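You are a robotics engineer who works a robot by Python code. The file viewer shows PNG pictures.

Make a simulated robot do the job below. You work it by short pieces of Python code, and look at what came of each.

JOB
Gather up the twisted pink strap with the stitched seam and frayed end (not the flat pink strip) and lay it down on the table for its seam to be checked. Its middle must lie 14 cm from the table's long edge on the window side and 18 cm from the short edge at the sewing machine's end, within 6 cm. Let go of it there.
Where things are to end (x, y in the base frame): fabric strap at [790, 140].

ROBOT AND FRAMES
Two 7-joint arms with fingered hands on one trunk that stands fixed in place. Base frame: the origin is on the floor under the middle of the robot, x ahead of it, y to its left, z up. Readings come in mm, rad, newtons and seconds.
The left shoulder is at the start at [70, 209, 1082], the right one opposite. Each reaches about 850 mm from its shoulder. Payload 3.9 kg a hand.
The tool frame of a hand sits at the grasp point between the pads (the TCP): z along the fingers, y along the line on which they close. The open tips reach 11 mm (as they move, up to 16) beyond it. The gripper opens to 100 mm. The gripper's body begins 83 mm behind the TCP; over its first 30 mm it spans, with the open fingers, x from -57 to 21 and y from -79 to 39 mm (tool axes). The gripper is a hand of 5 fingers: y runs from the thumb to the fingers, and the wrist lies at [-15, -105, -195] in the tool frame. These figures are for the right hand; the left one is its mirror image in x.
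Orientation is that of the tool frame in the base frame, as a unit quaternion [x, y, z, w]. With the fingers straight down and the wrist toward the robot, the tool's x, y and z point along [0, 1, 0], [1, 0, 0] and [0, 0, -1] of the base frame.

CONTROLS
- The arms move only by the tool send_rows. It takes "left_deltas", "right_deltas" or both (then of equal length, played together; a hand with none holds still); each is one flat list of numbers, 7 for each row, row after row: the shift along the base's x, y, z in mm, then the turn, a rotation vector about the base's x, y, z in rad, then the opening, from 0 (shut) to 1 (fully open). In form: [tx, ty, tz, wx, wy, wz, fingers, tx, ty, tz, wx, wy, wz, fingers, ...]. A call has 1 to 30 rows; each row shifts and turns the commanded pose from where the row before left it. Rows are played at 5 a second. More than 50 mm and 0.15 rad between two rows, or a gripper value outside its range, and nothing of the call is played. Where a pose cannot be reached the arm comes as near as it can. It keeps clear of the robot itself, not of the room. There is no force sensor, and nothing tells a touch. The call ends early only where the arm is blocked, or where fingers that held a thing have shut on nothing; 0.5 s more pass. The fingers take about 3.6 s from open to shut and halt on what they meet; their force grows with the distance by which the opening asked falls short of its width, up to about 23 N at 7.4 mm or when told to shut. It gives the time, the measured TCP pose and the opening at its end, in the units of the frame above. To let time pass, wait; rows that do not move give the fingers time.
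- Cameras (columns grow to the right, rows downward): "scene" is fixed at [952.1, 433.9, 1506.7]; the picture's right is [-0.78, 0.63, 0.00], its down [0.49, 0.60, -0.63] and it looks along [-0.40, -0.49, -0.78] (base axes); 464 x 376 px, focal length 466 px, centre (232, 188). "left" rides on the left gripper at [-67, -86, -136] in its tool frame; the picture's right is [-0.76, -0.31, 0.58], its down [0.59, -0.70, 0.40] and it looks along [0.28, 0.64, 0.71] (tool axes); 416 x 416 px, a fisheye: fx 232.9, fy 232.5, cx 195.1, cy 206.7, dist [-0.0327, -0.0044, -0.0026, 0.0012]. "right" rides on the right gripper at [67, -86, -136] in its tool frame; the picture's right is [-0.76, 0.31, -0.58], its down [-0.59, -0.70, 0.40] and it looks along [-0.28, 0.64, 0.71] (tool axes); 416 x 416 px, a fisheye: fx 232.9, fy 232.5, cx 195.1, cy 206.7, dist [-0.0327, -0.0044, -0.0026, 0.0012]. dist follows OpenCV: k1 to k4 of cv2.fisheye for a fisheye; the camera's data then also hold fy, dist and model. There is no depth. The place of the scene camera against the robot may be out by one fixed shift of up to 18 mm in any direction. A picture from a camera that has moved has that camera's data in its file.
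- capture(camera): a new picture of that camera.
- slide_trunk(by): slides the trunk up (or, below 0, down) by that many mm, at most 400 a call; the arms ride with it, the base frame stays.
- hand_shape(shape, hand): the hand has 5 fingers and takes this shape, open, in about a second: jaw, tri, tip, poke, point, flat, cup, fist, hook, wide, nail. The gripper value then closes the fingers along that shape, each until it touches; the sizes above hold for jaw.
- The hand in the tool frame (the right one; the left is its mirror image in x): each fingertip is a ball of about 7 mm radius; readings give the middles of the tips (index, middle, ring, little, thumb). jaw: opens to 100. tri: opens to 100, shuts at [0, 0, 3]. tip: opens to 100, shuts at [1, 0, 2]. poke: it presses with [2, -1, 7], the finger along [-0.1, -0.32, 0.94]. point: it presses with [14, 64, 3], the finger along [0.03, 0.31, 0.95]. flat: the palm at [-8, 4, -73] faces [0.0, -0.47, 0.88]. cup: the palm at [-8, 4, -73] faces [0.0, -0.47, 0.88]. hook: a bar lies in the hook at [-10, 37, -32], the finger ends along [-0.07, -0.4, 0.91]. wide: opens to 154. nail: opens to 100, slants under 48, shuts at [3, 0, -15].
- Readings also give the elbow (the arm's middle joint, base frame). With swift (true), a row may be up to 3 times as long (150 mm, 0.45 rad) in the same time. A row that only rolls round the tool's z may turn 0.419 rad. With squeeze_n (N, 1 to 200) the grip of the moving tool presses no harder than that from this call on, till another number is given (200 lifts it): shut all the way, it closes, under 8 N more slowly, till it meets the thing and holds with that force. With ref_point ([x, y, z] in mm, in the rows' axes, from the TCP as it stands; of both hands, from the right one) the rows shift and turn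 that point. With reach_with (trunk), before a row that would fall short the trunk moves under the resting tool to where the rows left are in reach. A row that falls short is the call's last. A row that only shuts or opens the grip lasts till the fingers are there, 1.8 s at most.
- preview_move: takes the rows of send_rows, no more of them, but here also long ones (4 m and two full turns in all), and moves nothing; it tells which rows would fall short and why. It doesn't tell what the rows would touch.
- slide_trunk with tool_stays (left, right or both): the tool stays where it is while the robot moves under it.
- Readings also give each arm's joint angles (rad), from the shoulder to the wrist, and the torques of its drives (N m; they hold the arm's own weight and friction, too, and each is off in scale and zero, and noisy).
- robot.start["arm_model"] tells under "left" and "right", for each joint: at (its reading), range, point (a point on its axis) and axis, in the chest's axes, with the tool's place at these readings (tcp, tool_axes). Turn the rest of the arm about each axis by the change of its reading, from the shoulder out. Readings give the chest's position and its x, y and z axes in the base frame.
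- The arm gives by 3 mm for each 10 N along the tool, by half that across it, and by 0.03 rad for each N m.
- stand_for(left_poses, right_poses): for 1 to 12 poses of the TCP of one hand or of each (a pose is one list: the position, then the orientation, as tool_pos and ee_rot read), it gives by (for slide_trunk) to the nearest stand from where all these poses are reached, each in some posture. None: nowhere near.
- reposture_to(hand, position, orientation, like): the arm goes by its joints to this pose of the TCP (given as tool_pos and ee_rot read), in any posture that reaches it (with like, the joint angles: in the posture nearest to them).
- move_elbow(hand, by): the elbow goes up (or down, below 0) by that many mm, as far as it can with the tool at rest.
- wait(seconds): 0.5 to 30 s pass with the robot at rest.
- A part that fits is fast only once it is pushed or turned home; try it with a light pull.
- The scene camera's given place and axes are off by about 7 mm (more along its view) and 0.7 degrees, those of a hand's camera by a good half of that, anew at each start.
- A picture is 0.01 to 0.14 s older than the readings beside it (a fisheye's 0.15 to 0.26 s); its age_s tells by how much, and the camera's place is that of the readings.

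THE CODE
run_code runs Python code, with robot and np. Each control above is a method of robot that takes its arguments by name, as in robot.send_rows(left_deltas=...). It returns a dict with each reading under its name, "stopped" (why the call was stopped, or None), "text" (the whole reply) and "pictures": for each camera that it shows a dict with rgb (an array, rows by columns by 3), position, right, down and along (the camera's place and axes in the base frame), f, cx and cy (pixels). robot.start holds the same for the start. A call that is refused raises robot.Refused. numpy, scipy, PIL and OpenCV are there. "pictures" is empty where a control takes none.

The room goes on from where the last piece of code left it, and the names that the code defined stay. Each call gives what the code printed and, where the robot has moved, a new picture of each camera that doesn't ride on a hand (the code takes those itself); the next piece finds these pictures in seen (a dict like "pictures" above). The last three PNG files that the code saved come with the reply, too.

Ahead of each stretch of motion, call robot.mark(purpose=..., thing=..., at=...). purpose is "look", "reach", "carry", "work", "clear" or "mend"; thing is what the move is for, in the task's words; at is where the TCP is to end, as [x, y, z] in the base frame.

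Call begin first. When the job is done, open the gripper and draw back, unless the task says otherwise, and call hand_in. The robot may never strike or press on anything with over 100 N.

Request:
begin()

```text
The code runs in /workdir/runs/start0.
t: 0.0
left_tool_pos: [547.5, 244.3, 1044.1]
left_ee_rot: [0.707, 0.707, -0.001, 0.0]
left_opening: 100.2
left_shape: jaw
left_fingertips: [[-6.0, 54.6, -0.6], [11.2, 57.9, 4.1], [28.2, 58.6, -0.2], [43.6, 54.4, -21.2], [0.1, -58.6, 3.2]]
left_joint angles: [2.728, 1.011, 0.674, 1.929, 1.335, 1.25, -2.719]
left_joint torques: [12.05, -5.3, 5.23, -3.67, -0.43, -0.78, 0.04]
left_elbow: [160.7, 444.5, 1229.1]
right_tool_pos: [569.1, -188.3, 976.4]
right_ee_rot: [0.707, 0.707, 0.0, -0.001]
right_opening: 99.9
right_shape: jaw
right_fingertips: [[5.6, 55.0, -0.3], [-11.2, 56.9, 4.1], [-27.9, 57.1, -0.4], [-43.3, 53.0, -20.8], [-0.2, -58.6, 2.5]]
right_joint angles: [2.854, -0.194, -0.089, 1.937, 0.709, -0.377, -0.391]
right_joint torques: [13.67, -0.05, -3.15, -6.89, 0.25, 0.48, 0.23]
right_elbow: [178.4, -153.8, 1344.5]
trunk travel left (down, up): [-724.0, 116.0]
chest position: [0.5, 0.5, 1083.0]
chest axes: [[1.0, 0.0, 0.0], [0.0, 1.0, 0.0], [0.0, 0.0, 1.0]]
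at 0 s; pictures: scene
```

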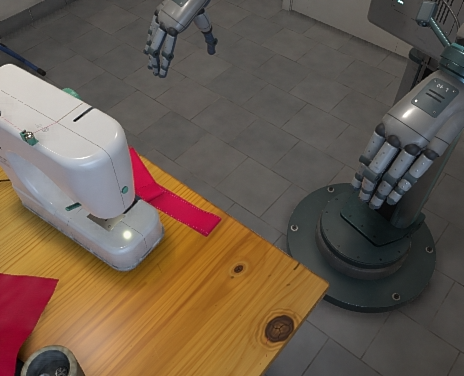

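```python
from PIL import Image
import cv2
print(robot.start.keys())
print(robot.start['text'] if 'text' in robot.start else '')
def save(p,name,s=2):
    im=Image.fromarray(p['rgb']); im=im.resize((im.width*s,im.height*s),Image.LANCZOS); im.save(name)
P={}
for c in ['scene','left','right']:
    r=robot.capture(camera=c); p=r['pictures'][c]; P[c]=p
    print(c,{k:v for k,v in p.items() if k!='rgb'})
    save(p,c+'.png',2)
print(robot.start['arm_model'])
```

```text
dict_keys(['stopped', 'text', 't', 'left_tool_pos', 'left_ee_rot', 'left_opening', 'left_shape', 'left_fingertips', 'left_joint angles', 'left_joint torques', 'left_elbow', 'right_tool_pos', 'right_ee_rot', 'right_opening', 'right_shape', 'right_fingertips', 'right_joint angles', 'right_joint torques', 'right_elbow', 'trunk travel left (down, up)', 'chest position', 'chest axes', 'pictures', 'arm_model'])
t: 0.0
left_tool_pos: [547.5, 244.3, 1044.1]
left_ee_rot: [0.707, 0.707, -0.001, 0.0]
left_opening: 100.2
left_shape: jaw
left_fingertips: [[-6.0, 54.6, -0.6], [11.2, 57.9, 4.1], [28.2, 58.6, -0.2], [43.6, 54.4, -21.2], [0.1, -58.6, 3.2]]
left_joint angles: [2.728, 1.011, 0.674, 1.929, 1.335, 1.25, -2.719]
left_joint torques: [12.05, -5.3, 5.23, -3.67, -0.43, -0.78, 0.04]
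left_elbow: [160.7, 444.5, 1229.1]
right_tool_pos: [569.1, -188.3, 976.4]
right_ee_rot: [0.707, 0.707, 0.0, -0.001]
right_opening: 99.9
right_shape: jaw
right_fingertips: [[5.6, 55.0, -0.3], [-11.2, 56.9, 4.1], [-27.9, 57.1, -0.4], [-43.3, 53.0, -20.8], [-0.2, -58.6, 2.5]]
right_joint angles: [2.854, -0.194, -0.089, 1.937, 0.709, -0.377, -0.391]
right_joint torques: [13.67, -0.05, -3.15, -6.89, 0.25, 0.48, 0.23]
right_elbow: [178.4, -153.8, 1344.5]
trunk travel left (down, up): [-724.0, 116.0]
chest position: [0.5, 0.5, 1083.0]
chest axes: [[1.0, 0.0, 0.0], [0.0, 1.0, 0.0], [0.0, 0.0, 1.0]]
scene {'position': array([ 952.1,  433.9, 1506.7]), 'right': array([-0.7773,  0.6291,  0.    ]), 'down': array([ 0.4896,  0.605 , -0.6279]), 'along': array([-0.395 , -0.4881, -0.7783]), 'f': 465.6, 'cx': 232.0, 'cy': 188.0, 'age_s': 0.041}
left {'position': array([ 461.8,  176.6, 1181.2]), 'right': array([-0.3074, -0.7572, -0.5764]), 'down': array([-0.7032,  0.5888, -0.3985]), 'along': array([ 0.6412,  0.2828, -0.7134]), 'f': 232.9, 'cx': 195.1, 'cy': 206.7, 'fy': 232.5, 'dist': array([-0.0327, -0.0044, -0.0026,  0.0012]), 'model': 'fisheye', 'age_s': 0.17}
right {'position': array([ 483.4, -121.2, 1113.4]), 'right': array([ 0.3063, -0.7569,  0.5773]), 'down': array([-0.7044, -0.5881, -0.3973]), 'along': array([ 0.6402, -0.2849, -0.7133]), 'f': 232.9, 'cx': 195.1, 'cy': 206.7, 'fy': 232.5, 'dist': array([-0.0327, -0.0044, -0.0026,  0.0012]), 'model': 'fisheye', 'age_s': 0.224}
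{'left': {'at': [2.72795, 1.0102, 0.6744, 1.92876, 1.3343, 1.24983, -2.71852], 'range': [[-1.15192, 2.96706], [-0.40143, 2.56563], [-2.56563, 2.56563], [0.03491, 2.51327], [-2.86234, 2.86234], [-2.86234, 2.86234], [-3.00197, 3.00197]], 'point': [[70.0, 139.5, 0.0], [70.0, 208.7, 0.0], [88.5, 281.9, 42.1], [159.1, 442.9, 145.3], [260.3, 397.5, 159.4], [442.2, 258.3, 156.9], [475.3, 258.3, 113.0]], 'axis': [[0.0, -1.0, 0.0], [-0.9157, 0.0, 0.4019], [-0.2137, -0.847, -0.4868], [0.3059, 0.4152, -0.8567], [-0.7941, 0.6076, 0.011], [-0.0172, 0.7896, 0.6133], [-0.6018, 0.0, 0.7986]], 'slides': [False, False, False, False, False, False, False], 'tcp': [547.4, 243.3, -38.0], 'tool_axes': [[-0.0001, 1.0, -0.0001], [1.0, 0.0001, 0.0], [0.0, -0.0001, -1.0]]}, 'right': {'at': [2.85431, -0.19303, -0.08849, 1.93819, 0.70948, -0.37717, -0.39078], 'range': [[-1.15192, 2.96706], [-0.40143, 2.56563], [-2.56563, 2.56563], [0.03491, 2.51327], [-2.86234, 2.86234], [-2.86234, 2.86234], [-3.00197, 3.00197]], 'point': [[70.0, -139.5, 0.0], [70.0, -208.7, 0.0], [94.0, -192.2, 81.4], [178.6, -156.0, 263.3], [282.4, -167.8, 223.3], [464.7, -202.1, 89.1], [497.8, -202.1, 45.1]], 'axis': [[0.0, -1.0, 0.0], [0.959, 0.0, -0.2833], [0.278, 0.1919, 0.9412], [0.0306, 0.9776, -0.2083], [0.7962, -0.1499, -0.5862], [0.0373, -0.8007, -0.598], [0.6017, -0.0002, -0.7987]], 'slides': [False, False, False, False, False, False, False], 'tcp': [569.9, -187.2, -105.9], 'tool_axes': [[0.0003, 1.0, 0.0], [1.0, -0.0003, -0.0001], [-0.0001, 0.0, -1.0]]}}
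at 0 s; pictures: scene.png, left.png, right.png
```

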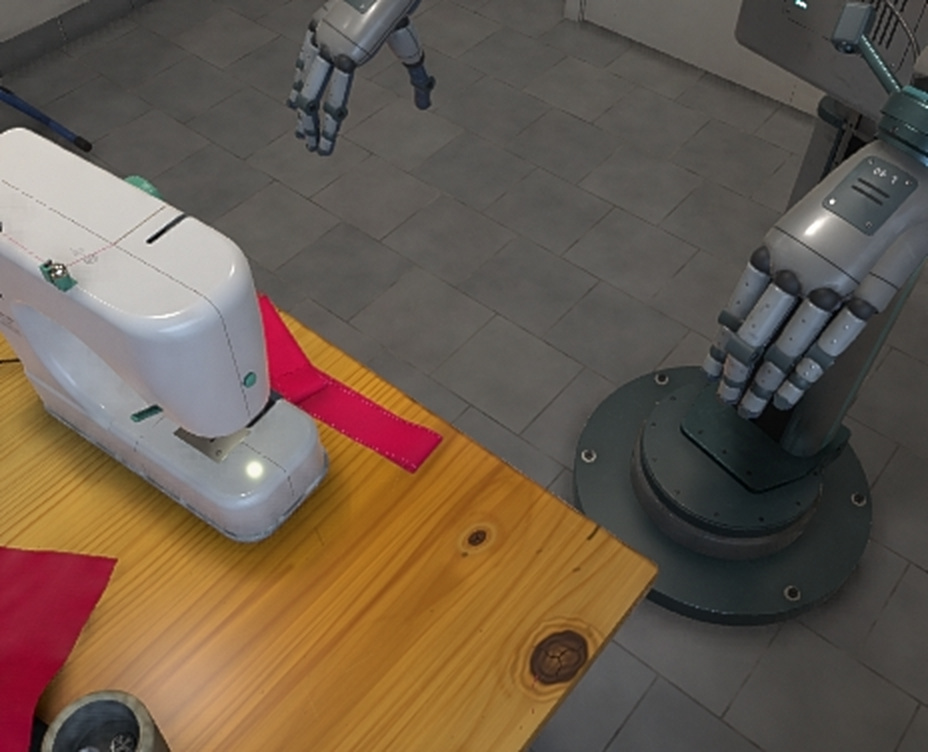

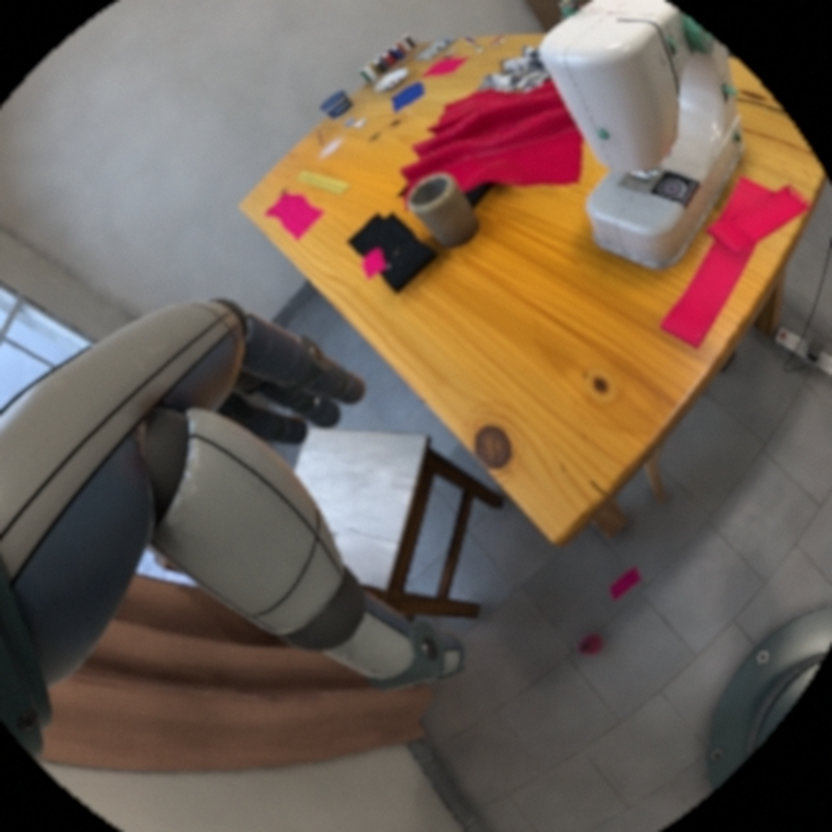

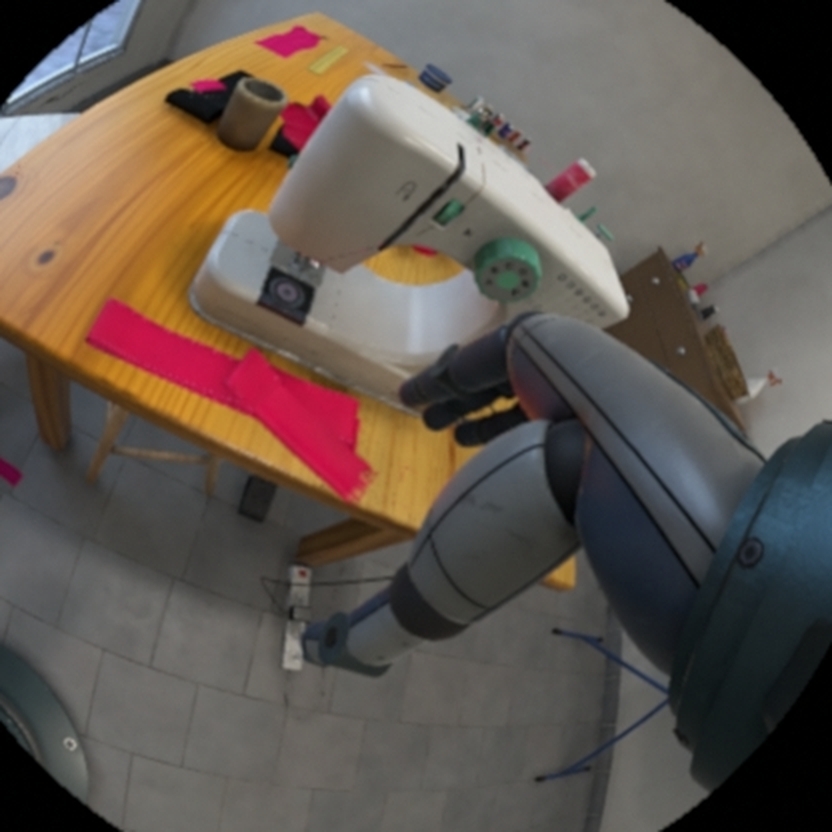

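```python
def crop(p,box,name,s=6):
    im=Image.fromarray(p['rgb']).crop(box); im=im.resize((im.width*s,im.height*s),Image.BICUBIC); im.save(name)
crop(P['scene'],(110,130,250,260),'a.png',7)
crop(P['left'],(310,70,416,190),'b.png',8)
crop(P['right'],(30,130,210,270),'c.png',6)
```

```text
at 0 s; pictures: a.png, b.png, c.png
```

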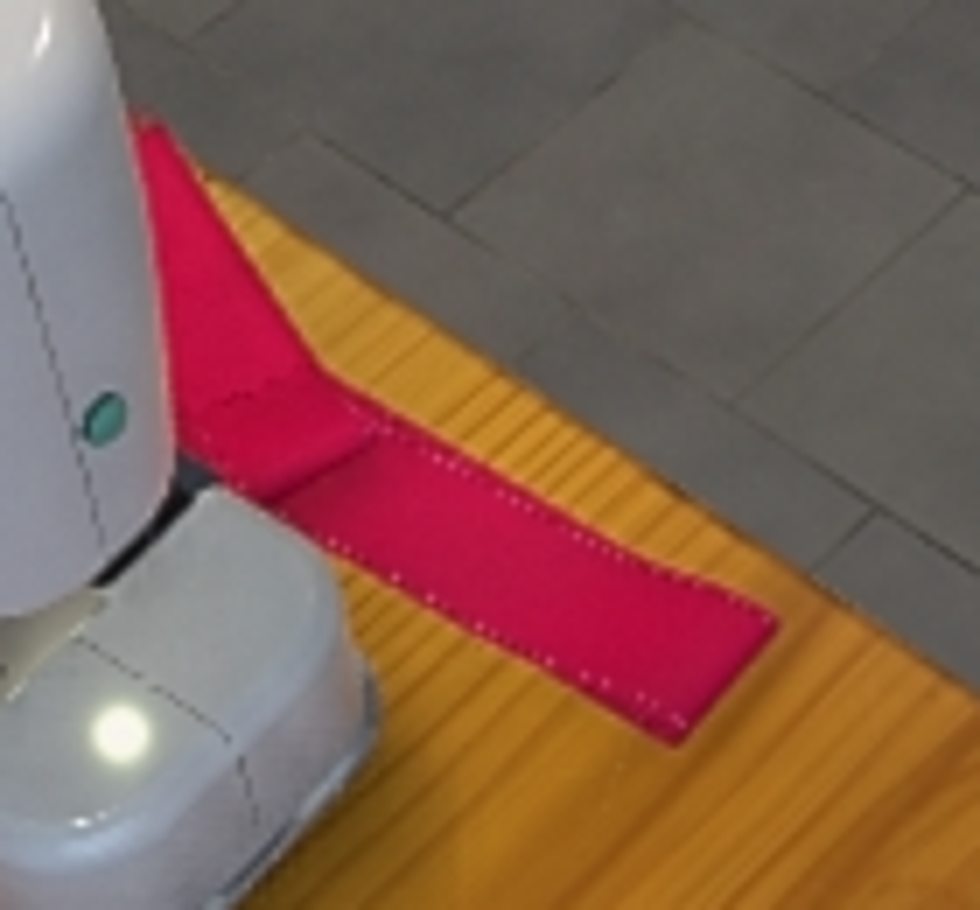

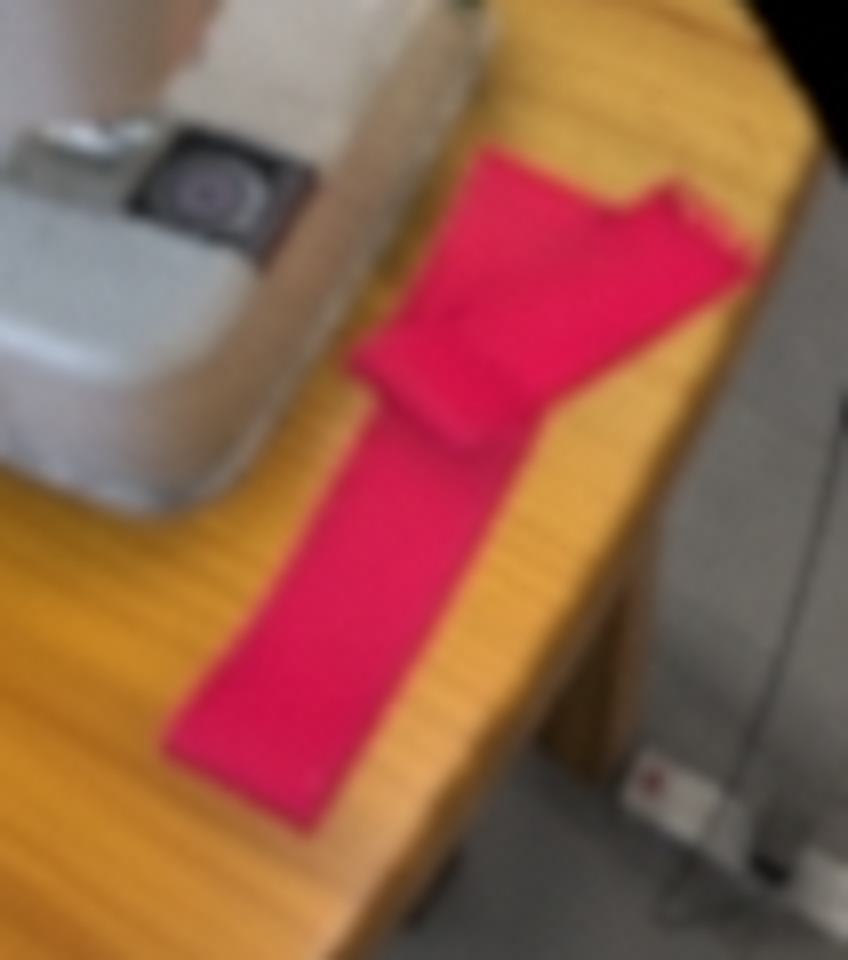

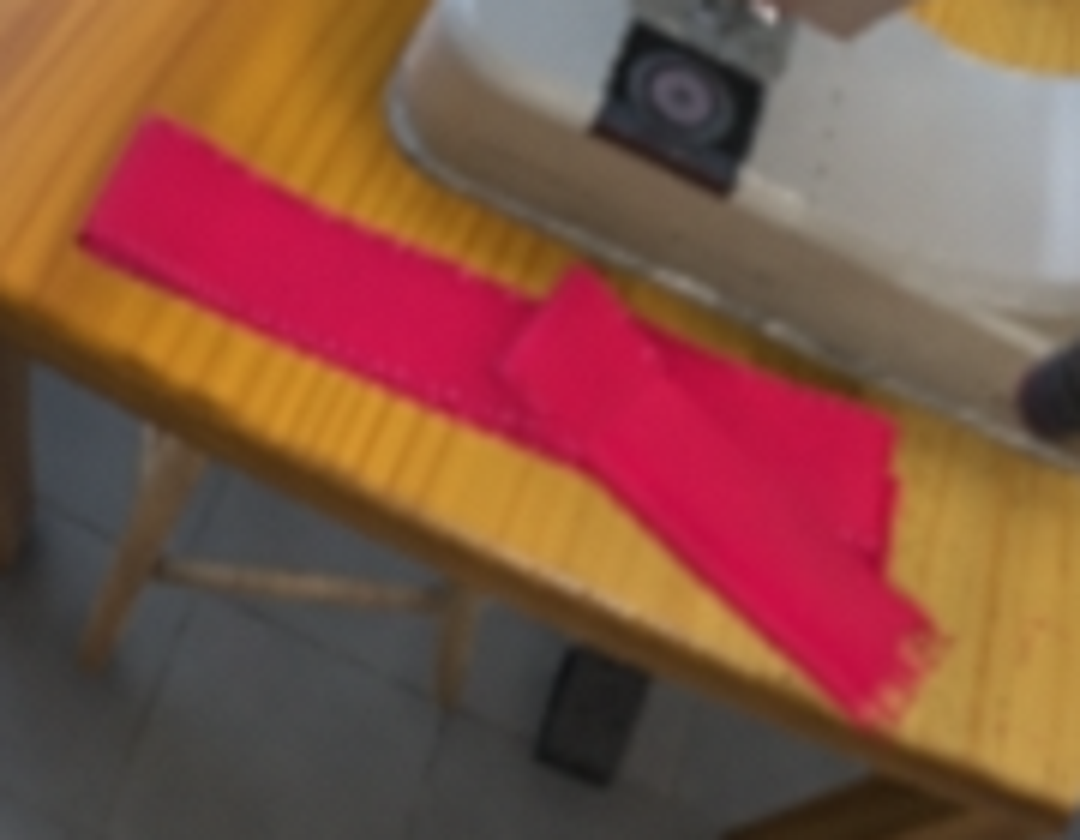

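```python
def ray(p,u,v):
    if p.get('model')=='fisheye':
        K=np.array([[p['f'],0,p['cx']],[0,p['fy'],p['cy']],[0,0,1.]])
        xd=(u-p['cx'])/p['f']; yd=(v-p['cy'])/p['fy']; td=np.hypot(xd,yd); t=td; k=p['dist']
        for i in range(30): t=td/(1+k[0]*t**2+k[1]*t**4+k[2]*t**6+k[3]*t**8)
        d=np.array([np.sin(t)*xd/td,np.sin(t)*yd/td,np.cos(t)])
    else:
        d=np.array([(u-p['cx'])/p['f'],(v-p['cy'])/p['f'],1])
    w=d[0]*np.array(p['right'])+d[1]*np.array(p['down'])+d[2]*np.array(p['along'])
    return np.array(p['position'],float),w/np.linalg.norm(w)
def proj(p,X):
    X=np.asarray(X,float); d=X-np.array(p['position'])
    x=d@np.array(p['right']);y=d@np.array(p['down']);z=d@np.array(p['along'])
    if p.get('model')=='fisheye':
        r=np.hypot(x,y); t=np.arctan2(r,z);k=p['dist']; td=t*(1+k[0]*t**2+k[1]*t**4+k[2]*t**6+k[3]*t**8)
        return np.stack([p['cx']+p['f']*td*x/r,p['cy']+p['fy']*td*y/r],-1)
    return np.stack([p['cx']+p['f']*x/z,p['cy']+p['f']*y/z],-1)
def tri(obs):
    A=np.zeros((3,3));b=np.zeros(3)
    for p,u,v in obs:
        o,d=ray(p,u,v);M=np.eye(3)-np.outer(d,d);A+=M;b+=M@o
    X=np.linalg.solve(A,b)
    return X.round(1),[ (proj(p,X)-[u,v]).round(1) for p,u,v in obs]
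def onz(p,u,v,z):
    o,d=ray(p,u,v); return o+d*(z-o[2])/d[2]
S,L,R=P['scene'],P['left'],P['right']
s=lambda u,v:(S,110+u/7-.5,130+v/7-.5)
l=lambda u,v:(L,310+u/8-.5,70+v/8-.5)
r_=lambda u,v:(R,30+u/6-.5,130+v/6-.5)
print(tri([s(778,622),l(310,830),r_(80,238)]))
print(tri([s(678,745),l(163,748),r_(152,115)]))
print('fold near',tri([s(378,437),l(475,452),r_(497,368)]))
print('fold far',tri([l(352,362),r_(580,265)]))
print('right end far',tri([l(483,148),r_(897,425)]))
print('fray near',tri([s(155,120),l(760,270),r_(865,725)]))
print('fray far',tri([l(675,182),r_(940,635)]))
print('knot small',tri([(S,238.3,268.5),(L,300,192),(R,22.5,128.3)]))
print('knot big',tri([(S,279.5,328),(L,246,223),(R,2.5,93)]))
print('table corner',tri([(S,328.5,283.5),(L,278,271)]))
```

```text
(array([649.3,  17.7, 774.2]), [array([-2.5,  0.9]), array([2.2, 0.5]), array([-2.2, -1.8])])
(array([694.4,  31. , 773.5]), [array([-2.8,  0.6]), array([1.9, 0.4]), array([-2.5, -1.5])])
fold near (array([ 697.7, -103. ,  778.8]), [array([-1.7, -0.1]), array([1.2, 0.6]), array([-1.5, -1.3])])
fold far (array([ 753.9, -106.6,  769.9]), [array([0.4, 0.7]), array([ 0.6, -0.7])])
right end far (array([ 785.3, -223. ,  766.5]), [array([0.6, 0.9]), array([ 0.9, -1. ])])
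fray near (array([ 679.2, -251.3,  772.5]), [array([-0.2,  1.3]), array([ 1.9, -0.1]), array([-0.3, -1.8])])
fray far (array([ 730.2, -269.8,  760.5]), [array([0.6, 0.9]), array([ 0.9, -1.1])])
knot small (array([688.9, 119. , 765.2]), [array([-2.7,  1.1]), array([2.4, 0.7]), array([-1.7, -2. ])])
knot big (array([710.9, 245.5, 765.2]), [array([-5.5,  2.2]), array([ 2.3, -1.4]), array([-4.8, -0.8])])
table corner (array([582.8, 243. , 770.3]), [array([-0.8, -0.3]), array([-0.4,  0.6])])
at 0 s; pictures: none, as the robot has not moved
```

```python
def topdown(p,z,x0,x1,y0,y1,sc=2,grid=50):
    xs=np.arange(x1,x0,-1/sc); ys=np.arange(y1,y0,-1/sc)
    Y,X=np.meshgrid(ys,xs); W=np.stack([X,Y,np.full_like(X,z)],-1)
    uv=proj(p,W).astype(np.float32)
    im=cv2.remap(p['rgb'],uv[...,0],uv[...,1],cv2.INTER_CUBIC).copy()
    if grid:
        for x in range(int(np.ceil(x0/grid)*grid),x1,grid):
            r=int((x1-x)*sc); cv2.line(im,(0,r),(12,r),(255,255,255),1); cv2.putText(im,str(x),(14,r+4),0,0.4,(255,255,255),1)
            for y in range(int(np.ceil(y0/grid)*grid),y1,grid):
                c=int((y1-y)*sc); cv2.circle(im,(c,r),1,(0,255,255),-1)
        for y in range(int(np.ceil(y0/grid)*grid),y1,grid):
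            c=int((y1-y)*sc); cv2.putText(im,str(y),(c-10,12),0,0.4,(255,255,255),1)
    return im
for n,p in P.items():
    Image.fromarray(topdown(p,767,540,1050,-350,350,1.6)).save('td_'+n+'.png')
```

```text
at 0 s; pictures: td_scene.png, td_left.png, td_right.png
```

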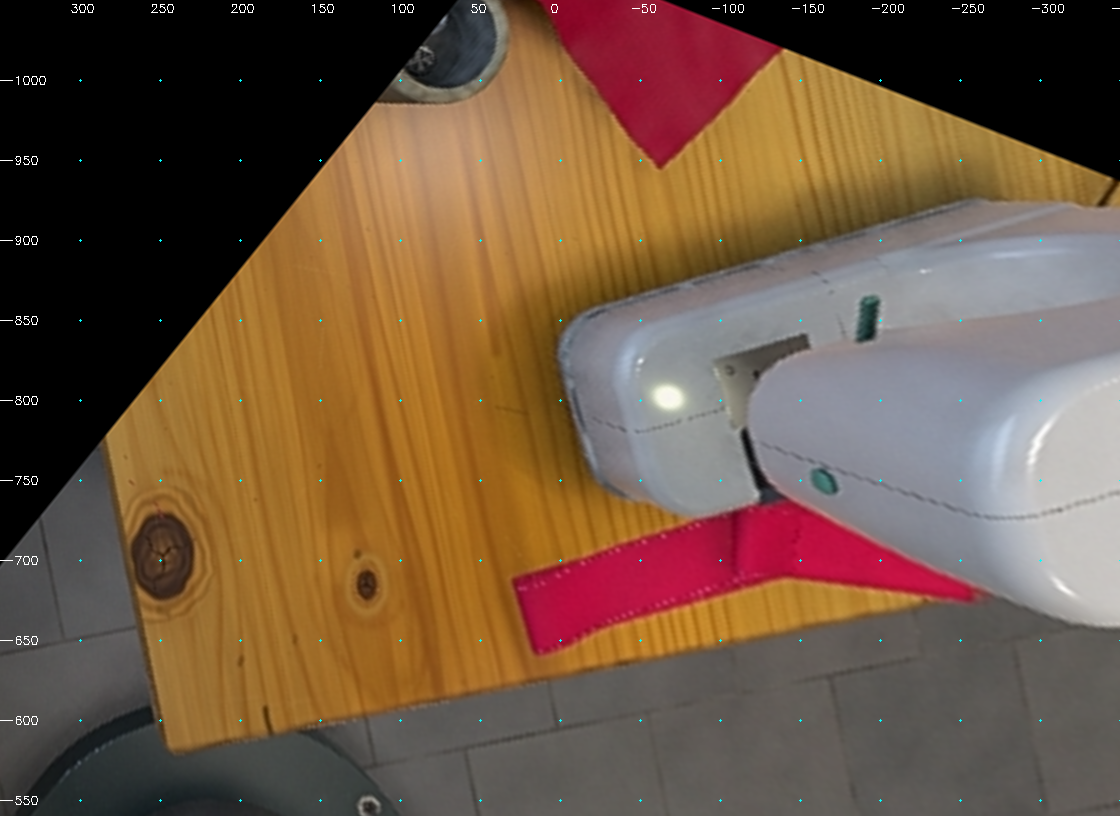

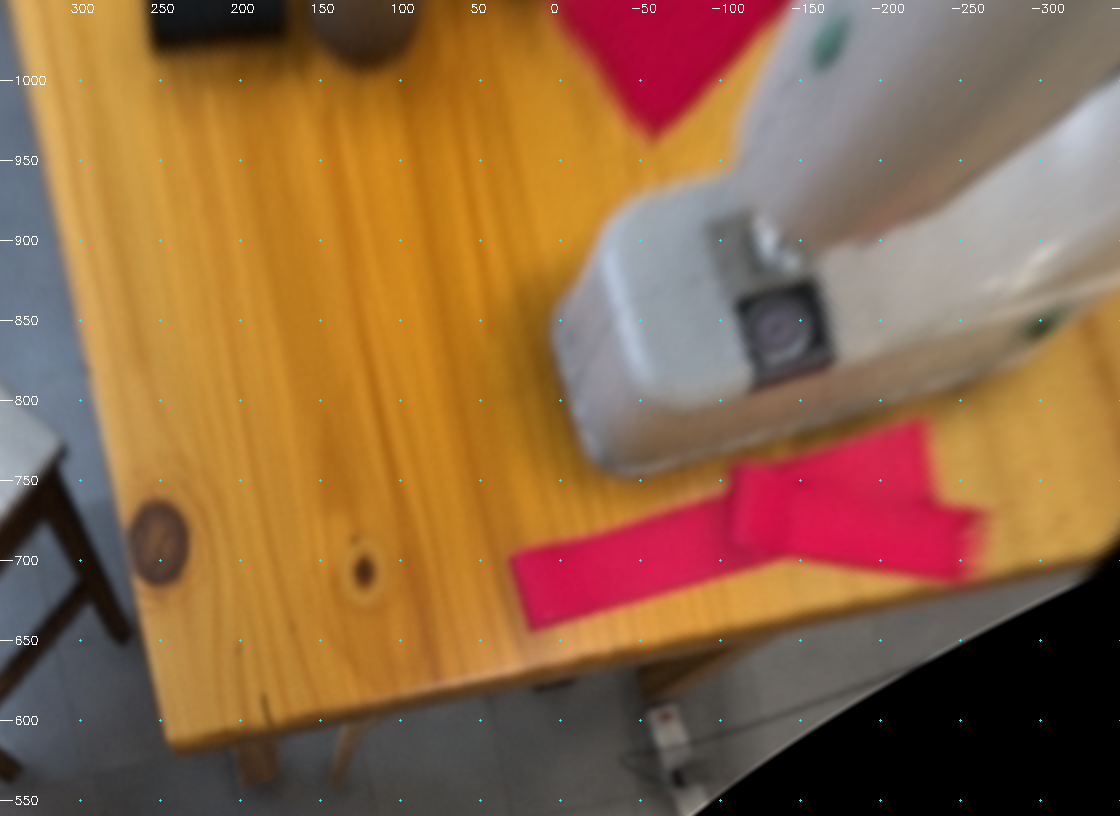

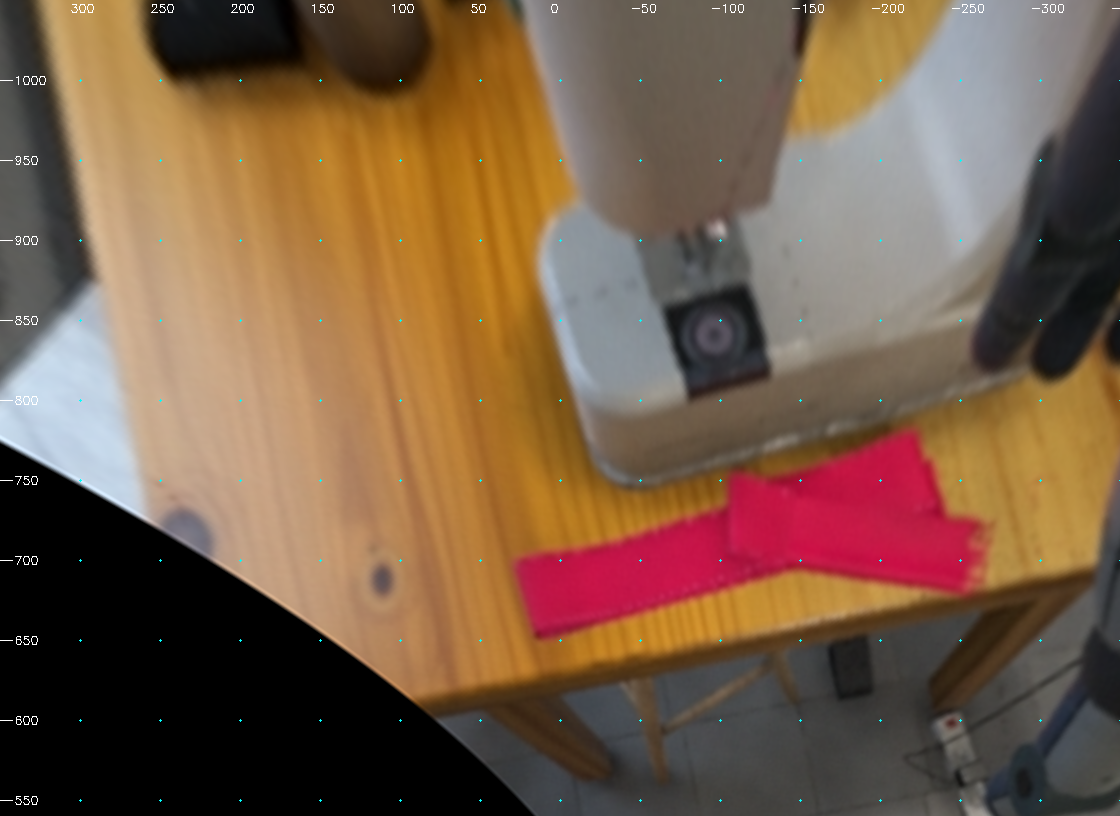

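```python
def enh(p,box,name,s=8,lo=150,hi=235):
    a=p['rgb'][box[1]:box[3],box[0]:box[2],0].astype(float)
    a=np.clip((a-lo)/(hi-lo),0,1)*255
    Image.fromarray(cv2.resize(a,None,fx=s,fy=s,interpolation=cv2.INTER_CUBIC).clip(0,255).astype(np.uint8)).save(name)
enh(S,(120,135,230,245),'a.png',8,140,220)
enh(R,(90,160,200,260),'b.png',9,150,225)
crop(L,(255,0,416,150),'c.png',6)
```

```text
at 0 s; pictures: a.png, b.png, c.png
```

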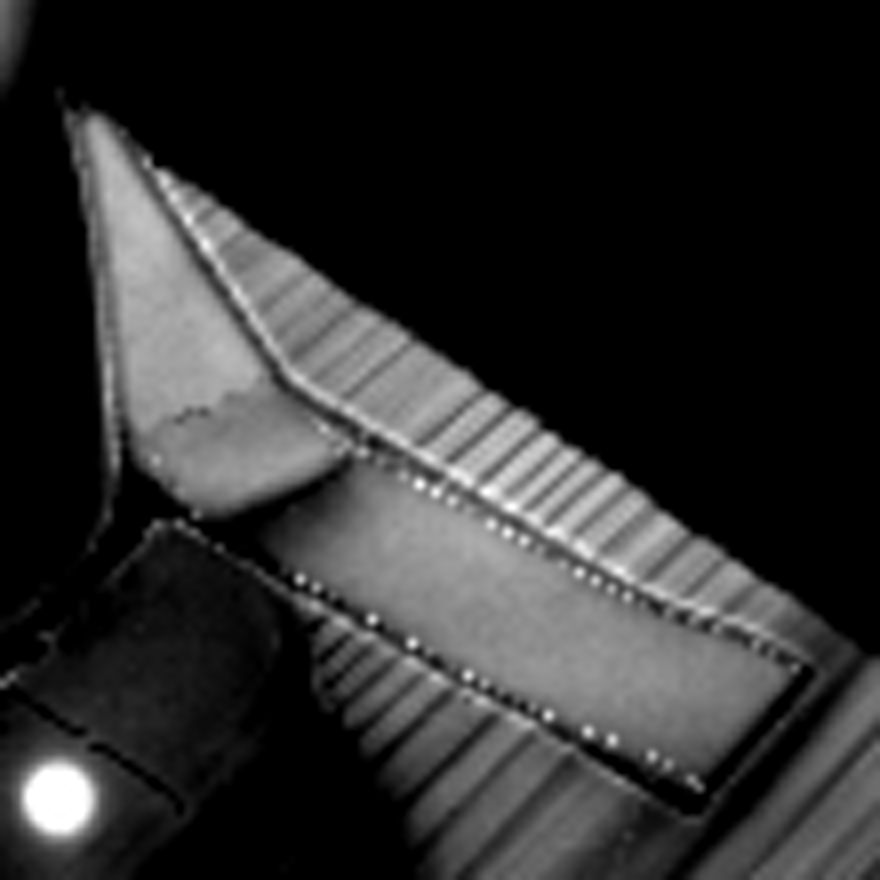

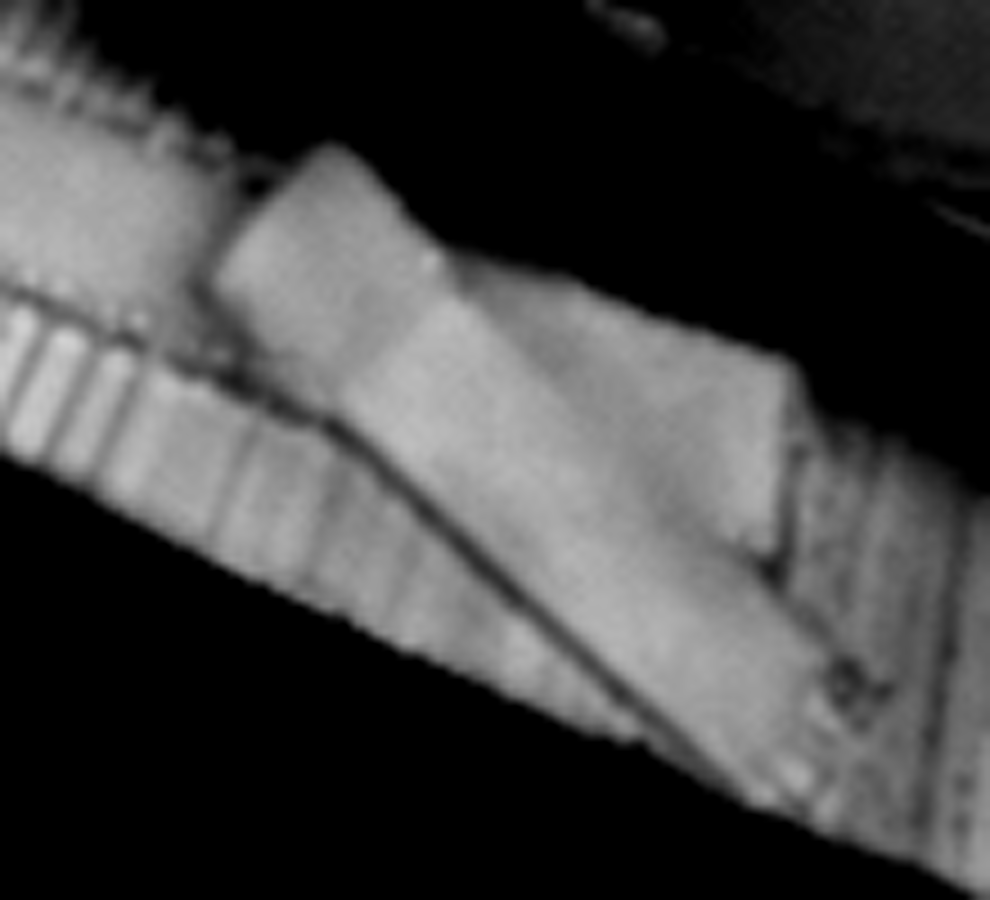

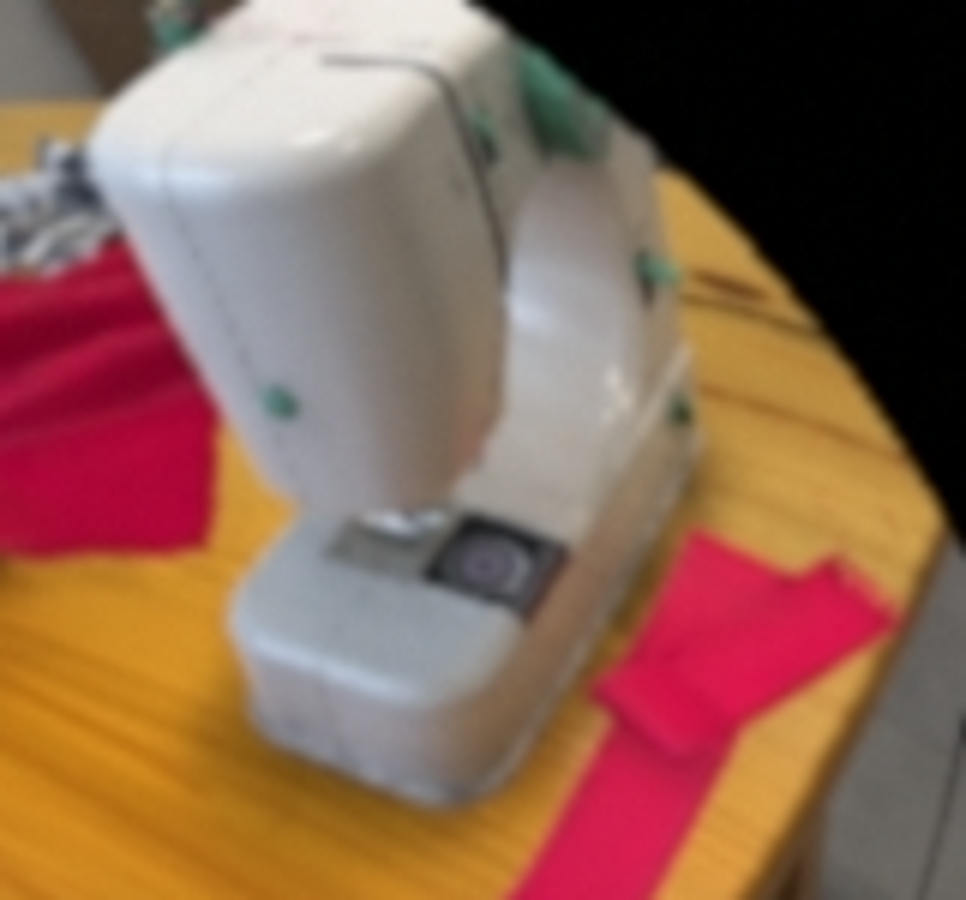

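```python
l2=lambda u,v:(L,255+u/6-.5,v/6-.5)
print('dial',tri([(R,254,138),l2(575,105)]))
print('slot top end',tri([(R,230.5,73),l2(322,60),(S,74,120.5)]))
print('slot bend',tri([(R,231,87),l2(435,75),(S,92,107)]))
print('slot bottom',tri([(R,191,124),l2(503,280)]))
print('green button',tri([l2(280,402),(S,125,189.5)]))
print('bobbin',tri([(R,143,146),l2(487,567)]))
from scipy.spatial.transform import Rotation as Ro
print(robot.preview_move(right_deltas=[90,20,-120,0,0,0,0.8, 55,0,-85,0,0,0,0.8, 0,0,150,0,0,0,0.8, -30,250,0,0,0,0.3,0.8, 100,60,-140,0,0,0.3,0.8])['text'])
print(robot.preview_move(left_deltas=[110,-400,-180,0,0,0,0.8, 55,0,-90,0,0,0,0.8, 0,0,150,0,0,0,0.8, -30,250,0,0,0,0.3,0.8, 100,60,-140,0,0,0.3,0.8])['text'])
crop(L,(100,0,300,160),'a.png',5)
crop(L,(270,260,350,340),'b.png',8)
```

```text
dial (array([ 798.4, -222.8,  971.2]), [array([ 1.4, -1. ]), array([0.5, 1.1])])
slot top end (array([ 812.5, -124.6, 1019.4]), [array([-0.2, -4. ]), array([3.6, 1. ]), array([-2. ,  1.5])])
slot bend (array([ 775.3, -137.7, 1016. ]), [array([ 0.1, -4. ]), array([3.5, 0.8]), array([-1.6,  1.8])])
slot bottom (array([ 786.3, -139. ,  926.5]), [array([ 3. , -2.7]), array([1.6, 2.6])])
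green button (array([794.9, -28. , 935.7]), [array([-0.1,  0.1]), array([-0.1, -0.1])])
bobbin (array([798.6, -99.8, 811.3]), [array([ 1.2, -1.2]), array([0.8, 1.2])])
right hand would fall short: row 5 (row 5: joint 2 at its end (1 is at the shoulder); short by 103.0 mm and 0.175 rad; no clear posture reaches the last pose from here; with reach_with the robot looks for a place from which the rows are in reach)
right fingertips at the last pose, as now bent (base frame): [[827.0, 179.0, 781.0], [838.0, 166.0, 777.0], [848.0, 152.0, 781.0], [853.0, 137.0, 802.0], [737.0, 110.0, 778.0]]
left hand would fall short: row 1, 2, 3, 5 (row 1: the arm would meet the other arm; short by 34.0 mm and 0.0 rad; the last pose is in reach with the trunk moved by -50.0 mm; with reach_with the robot looks for a place from which the rows are in reach)
left fingertips at the last pose, as now bent (base frame): [[831.0, 179.0, 784.0], [823.0, 195.0, 780.0], [814.0, 209.0, 784.0], [803.0, 219.0, 805.0], [735.0, 121.0, 781.0]]
at 0 s; pictures: scene, a.png, b.png
```

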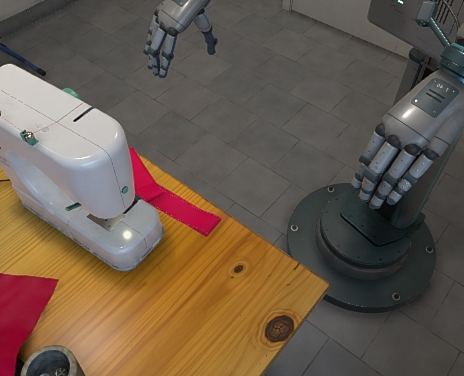

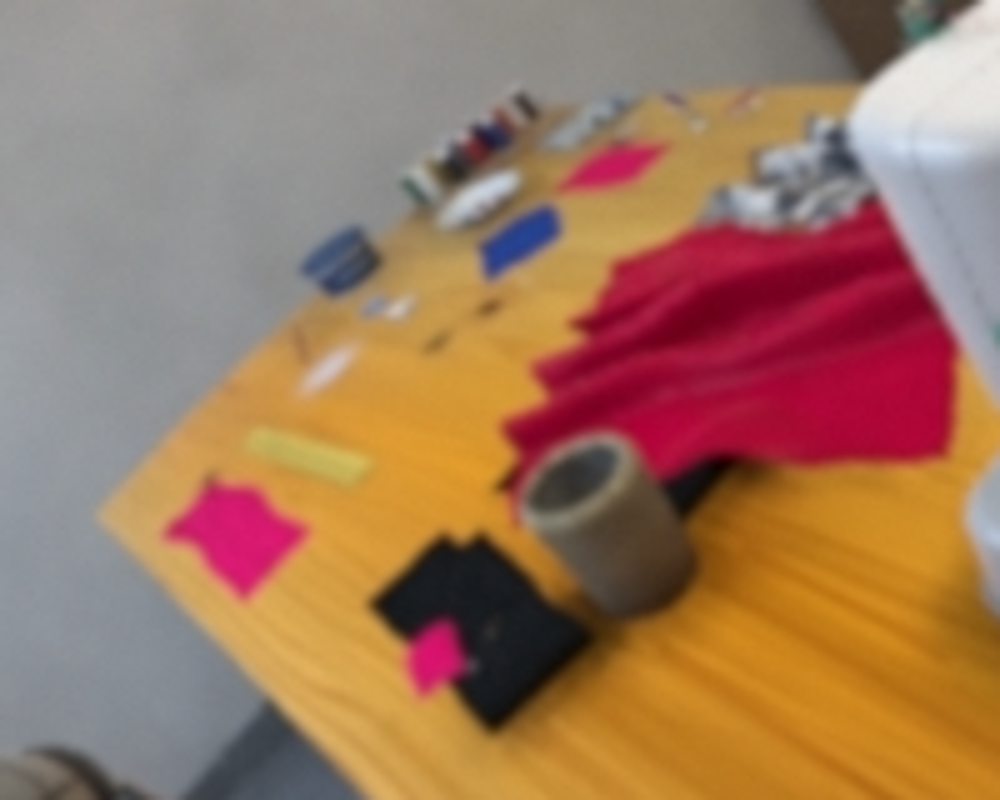

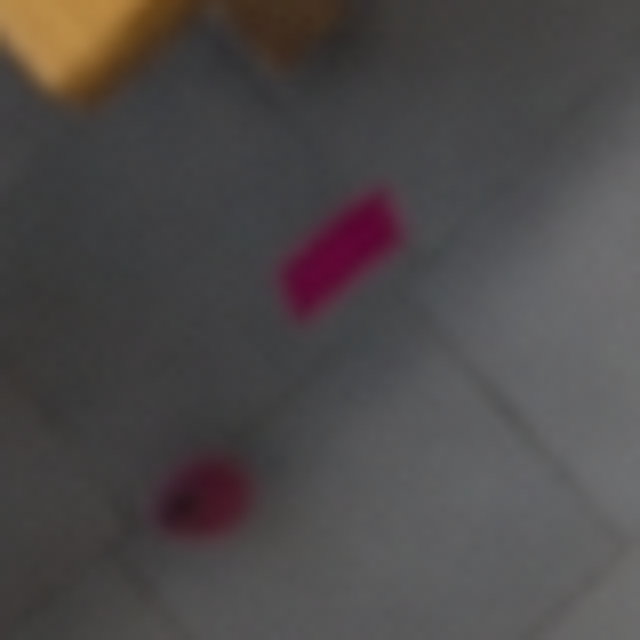

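```python
R0=Ro.from_matrix(np.array([[0,1,0],[1,0,0],[0,0,-1.]]).T)
def ori(yaw,pitch=0):
    # yaw about z (deg), pitch: fingers lean forward (deg)
    return Ro.from_euler('z',yaw,degrees=True)*Ro.from_euler('y',-pitch,degrees=True)*R0
def pose(p,yaw,pitch=0): return [float(v) for v in p]+[float(v) for v in ori(yaw,pitch).as_quat()]
for yaw in [0,20,40,60,80]:
  for pitch in [0,15]:
    r=robot.stand_for(right_poses=[pose([715,-180,775],0),pose([790,140,780],yaw,pitch)])
    print('R',yaw,pitch,r['text'])
for yaw in [15,0,-10,-30,-60,-90]:
  for y in [-120,-200,-245]:
    r=robot.stand_for(left_poses=[pose([715,y,775],yaw),pose([790,140,780],yaw)])
    print('L',yaw,y,r['text'])
```

```text
R 0 0 by: None
R 0 15 by: None
R 20 0 by: None
R 20 15 by: None
R 40 0 by: None
R 40 15 by: None
R 60 0 by: None
R 60 15 by: None
R 80 0 by: None
R 80 15 by: None
L 15 -120 by: None
L 15 -200 by: None
L 15 -245 by: None
L 0 -120 by: None
L 0 -200 by: None
L 0 -245 by: None
L -10 -120 by: None
L -10 -200 by: None
L -10 -245 by: None
L -30 -120 by: None
L -30 -200 by: None
L -30 -245 by: None
L -60 -120 by: None
L -60 -200 by: None
L -60 -245 by: None
L -90 -120 by: None
L -90 -200 by: None
L -90 -245 by: None
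at 0 s; pictures: scene
```

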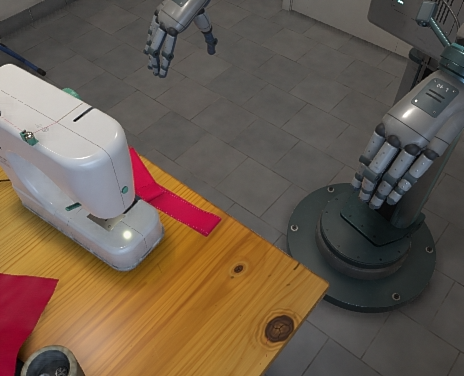

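```python
import time
t=time.time()
print(pose([715,-180,775],0))
print('R strap',robot.stand_for(right_poses=[pose([715,-180,775],0)])['by'])
print('L goal',robot.stand_for(left_poses=[pose([790,140,780],0)])['by'])
for pos in [[790,140,780],[760,120,780]]:
 for pitch in [0,15,30,45]:
  print('R goal',pos,pitch,[(yaw,robot.stand_for(right_poses=[pose(pos,yaw,pitch)])['by']) for yaw in [0,25,50]])
for pos in [[680,10,775],[700,-60,775],[720,-120,775],[715,-200,775]]:
 for pitch in [0,15,30]:
  print('L',pos,pitch,[(yaw,robot.stand_for(left_poses=[pose(pos,yaw,pitch)])['by']) for yaw in [15,-10,-35,-75]])
print(time.time()-t)
```

```text
[715.0, -180.0, 775.0, 0.7071067811865476, 0.7071067811865476, 0.0, 0.0]
R strap -100.0
L goal None
R goal [790, 140, 780] 0 [(0, None), (25, None), (50, None)]
R goal [790, 140, 780] 15 [(0, None), (25, None), (50, None)]
R goal [790, 140, 780] 30 [(0, None), (25, None), (50, None)]
R goal [790, 140, 780] 45 [(0, None), (25, -200.0), (50, None)]
R goal [760, 120, 780] 0 [(0, None), (25, None), (50, None)]
R goal [760, 120, 780] 15 [(0, None), (25, None), (50, None)]
R goal [760, 120, 780] 30 [(0, None), (25, -200.0), (50, None)]
R goal [760, 120, 780] 45 [(0, -200.0), (25, -200.0), (50, -200.0)]
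L [680, 10, 775] 0 [(15, -100.0), (-10, -100.0), (-35, -100.0), (-75, None)]
L [680, 10, 775] 15 [(15, -100.0), (-10, -100.0), (-35, -100.0), (-75, -100.0)]
L [680, 10, 775] 30 [(15, -100.0), (-10, 0.0), (-35, -100.0), (-75, -200.0)]
L [700, -60, 775] 0 [(15, -100.0), (-10, -100.0), (-35, -100.0), (-75, None)]
L [700, -60, 775] 15 [(15, -100.0), (-10, -100.0), (-35, -100.0), (-75, None)]
L [700, -60, 775] 30 [(15, -100.0), (-10, -100.0), (-35, -200.0), (-75, None)]
L [720, -120, 775] 0 [(15, None), (-10, None), (-35, None), (-75, None)]
L [720, -120, 775] 15 [(15, None), (-10, -100.0), (-35, -100.0), (-75, None)]
L [720, -120, 775] 30 [(15, None), (-10, -200.0), (-35, -200.0), (-75, None)]
L [715, -200, 775] 0 [(15, None), (-10, None), (-35, None), (-75, None)]
L [715, -200, 775] 15 [(15, None), (-10, None), (-35, None), (-75, None)]
L [715, -200, 775] 30 [(15, None), (-10, None), (-35, -200.0), (-75, None)]
10.418211936950684
at 0 s; pictures: scene
```

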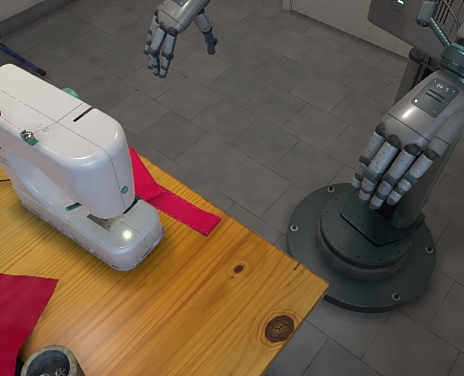

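```python
from scipy.optimize import least_squares
AM=robot.start['arm_model']
def fk(side,q,chest):
    m=AM[side]; Rm=np.eye(3); t=np.zeros(3); pts=[]
    for i in range(7):
        a=np.array(m['axis'][i]); a=a/np.linalg.norm(a); p=np.array(m['point'][i]); pts.append(Rm@p+t+chest)
        Ri=Ro.from_rotvec(a*(q[i]-m['at'][i])).as_matrix()
        t=t+Rm@(p-Ri@p); Rm=Rm@Ri
    return Rm@np.array(m['tcp'])+t+chest, Rm@np.array(m['tool_axes']).T, np.array(pts)
def ik(side,pos,rot,chest,q0=None):
    m=AM[side]; rg=np.array(m['range']); q0=np.array(m['at'] if q0 is None else q0)
    def f(q):
        p,Rm,_=fk(side,q,chest)
        return np.r_[p-pos,200*(Ro.from_matrix(Rm)*rot.inv()).as_rotvec(),0.3*(q-q0)]
    r=least_squares(f,np.clip(q0,rg[:,0]+.04,rg[:,1]-.04),bounds=(rg[:,0]+.03,rg[:,1]-.03),max_nfev=60)
    return r.x,np.linalg.norm(r.fun[:6])
for dz in [-100,-150,-200]:
    ch=np.array([0,0,1082+dz])
    print('dz',dz)
    for side,pos,yaw,pit in [('right',[710,-240,772],-8,0),('right',[720,-150,772],-8,0),('right',[790,140,780],20,25),('right',[790,140,780],20,35),('right',[780,80,780],10,15),('right',[780,80,780],10,25),('left',[722,-125,775],-8,0),('left',[722,-125,775],-8,10),('left',[720,-160,775],-8,15),('left',[800,200,775],-8,10)]:
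        q,e=ik(side,np.array(pos),ori(yaw,pit),ch); print(side,pos,yaw,pit,round(e,1),q.round(2))
```

```text
dz -100
right [710, -240, 772] -8 0 0.0 [ 2.22 -0.15 -0.28  1.3   0.7  -0.4  -0.21]
right [720, -150, 772] -8 0 0.0 [ 2.17 -0.37 -0.31  1.22  0.71 -0.47  0.05]
right [790, 140, 780] 20 25 0.0 [ 1.6  -0.32  0.75  0.36  1.63  0.38 -2.51]
right [790, 140, 780] 20 35 0.0 [ 1.77 -0.37  0.3   0.67  0.56  0.27 -0.88]
right [780, 80, 780] 10 15 0.0 [ 1.79 -0.26  0.55  0.58  1.84  0.56 -2.46]
right [780, 80, 780] 10 25 0.0 [ 1.94 -0.37  0.2   0.85  1.41  0.28 -1.49]
left [722, -125, 775] -8 0 0.7 [ 1.56 -0.37  1.47  0.25  1.01  1.15 -2.86]
left [722, -125, 775] -8 10 0.0 [ 1.81 -0.2   0.91  0.8   1.29  0.84 -2.26]
left [720, -160, 775] -8 15 0.0 [ 1.78 -0.29  0.88  0.75  1.17  0.82 -2.11]
left [800, 200, 775] -8 10 1.4 [ 1.73  0.44  1.06  0.83  1.57  0.63 -2.97]
dz -150
right [710, -240, 772] -8 0 0.0 [ 2.3  -0.17 -0.3   1.29  0.69 -0.52 -0.13]
right [720, -150, 772] -8 0 0.0 [ 2.26 -0.36 -0.31  1.21  0.69 -0.58  0.11]
right [790, 140, 780] 20 25 0.0 [ 1.74 -0.29  0.74  0.46  1.71  0.43 -2.54]
right [790, 140, 780] 20 35 0.0 [ 1.9  -0.37  0.3   0.75  0.76  0.23 -0.99]
right [780, 80, 780] 10 15 0.0 [ 1.85 -0.21  0.74  0.6   1.7   0.68 -2.54]
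right [780, 80, 780] 10 25 0.0 [ 2.03 -0.3   0.36  0.89  1.52  0.35 -1.76]
left [722, -125, 775] -8 0 1.4 [ 1.65 -0.37  1.51  0.25  1.    1.23 -2.92]
left [722, -125, 775] -8 10 0.0 [ 1.89 -0.19  0.94  0.8   1.36  0.9  -2.36]
left [720, -160, 775] -8 15 0.0 [ 1.88 -0.27  0.92  0.77  1.25  0.87 -2.2 ]
left [800, 200, 775] -8 10 4.7 [ 1.83  0.45  1.04  0.88  1.57  0.7  -2.97]
dz -200
right [710, -240, 772] -8 0 0.0 [ 2.37 -0.17 -0.32  1.26  0.67 -0.64 -0.05]
right [720, -150, 772] -8 0 0.0 [ 2.33 -0.35 -0.31  1.18  0.67 -0.69  0.18]
right [790, 140, 780] 20 25 0.0 [ 1.8  -0.27  0.86  0.45  1.7   0.53 -2.67]
right [790, 140, 780] 20 35 0.0 [ 2.01 -0.37  0.3   0.77  1.14  0.18 -1.3 ]
right [780, 80, 780] 10 15 0.0 [ 1.99 -0.37  0.2   0.55 -0.25 -0.64  0.65]
right [780, 80, 780] 10 25 0.0 [ 2.09 -0.24  0.47  0.88  1.65  0.43 -2.02]
left [722, -125, 775] -8 0 4.8 [ 1.74 -0.37  1.5   0.24  1.06  1.3  -2.97]
left [722, -125, 775] -8 10 0.0 [ 1.96 -0.19  0.97  0.77  1.43  0.97 -2.47]
left [720, -160, 775] -8 15 0.0 [ 1.95 -0.27  0.96  0.74  1.33  0.93 -2.33]
left [800, 200, 775] -8 10 9.9 [ 1.92  0.46  1.02  0.9   1.57  0.77 -2.97]
at 0 s; pictures: none, as the robot has not moved
```

```python
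robot.mark(purpose='reach',thing='twisted pink strap',at=[569,-188,846])
st=robot.slide_trunk(by=-130); print(st['text'])
def cap(c): return robot.capture(camera=c)['pictures'][c]
R1=cap('right');L1=cap('left')
save(R1,'a.png',2); crop(R1,(30,60,250,230),'b.png',5); crop(L1,(300,30,416,150),'c.png',8)
```

```text
t: 2.1
left_tool_pos: [547.7, 242.5, 914.5]
left_ee_rot: [0.707, 0.707, 0.0, 0.001]
left_opening: 100.2
left_shape: jaw
left_fingertips: [[-6.0, 54.6, -0.6], [11.2, 57.9, 4.1], [28.2, 58.6, -0.2], [43.6, 54.4, -21.2], [0.1, -58.6, 3.2]]
left_joint angles: [2.728, 1.012, 0.675, 1.929, 1.333, 1.251, -2.719]
left_joint torques: [11.63, -4.45, 5.99, -3.46, -0.48, -0.83, 0.12]
left_elbow: [159.9, 441.7, 1097.2]
right_tool_pos: [570.0, -188.1, 847.2]
right_ee_rot: [0.707, 0.707, 0.0, -0.001]
right_opening: 99.9
right_shape: jaw
right_fingertips: [[5.6, 55.0, -0.3], [-11.2, 56.9, 4.1], [-27.9, 57.1, -0.4], [-43.3, 53.0, -20.8], [-0.2, -58.6, 2.5]]
right_joint angles: [2.855, -0.194, -0.089, 1.939, 0.714, -0.377, -0.394]
right_joint torques: [13.04, 0.43, -2.79, -6.74, 0.21, 0.55, 0.17]
right_elbow: [180.8, -156.5, 1217.0]
trunk travel left (down, up): [-594.0, 246.0]
chest position: [-0.1, 0.1, 952.9]
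chest axes: [[1.0, 0.0, 0.0003], [0.0, 1.0, 0.0001], [-0.0003, -0.0001, 1.0]]
at 2 s; pictures: scene, a.png, b.png, c.png
```

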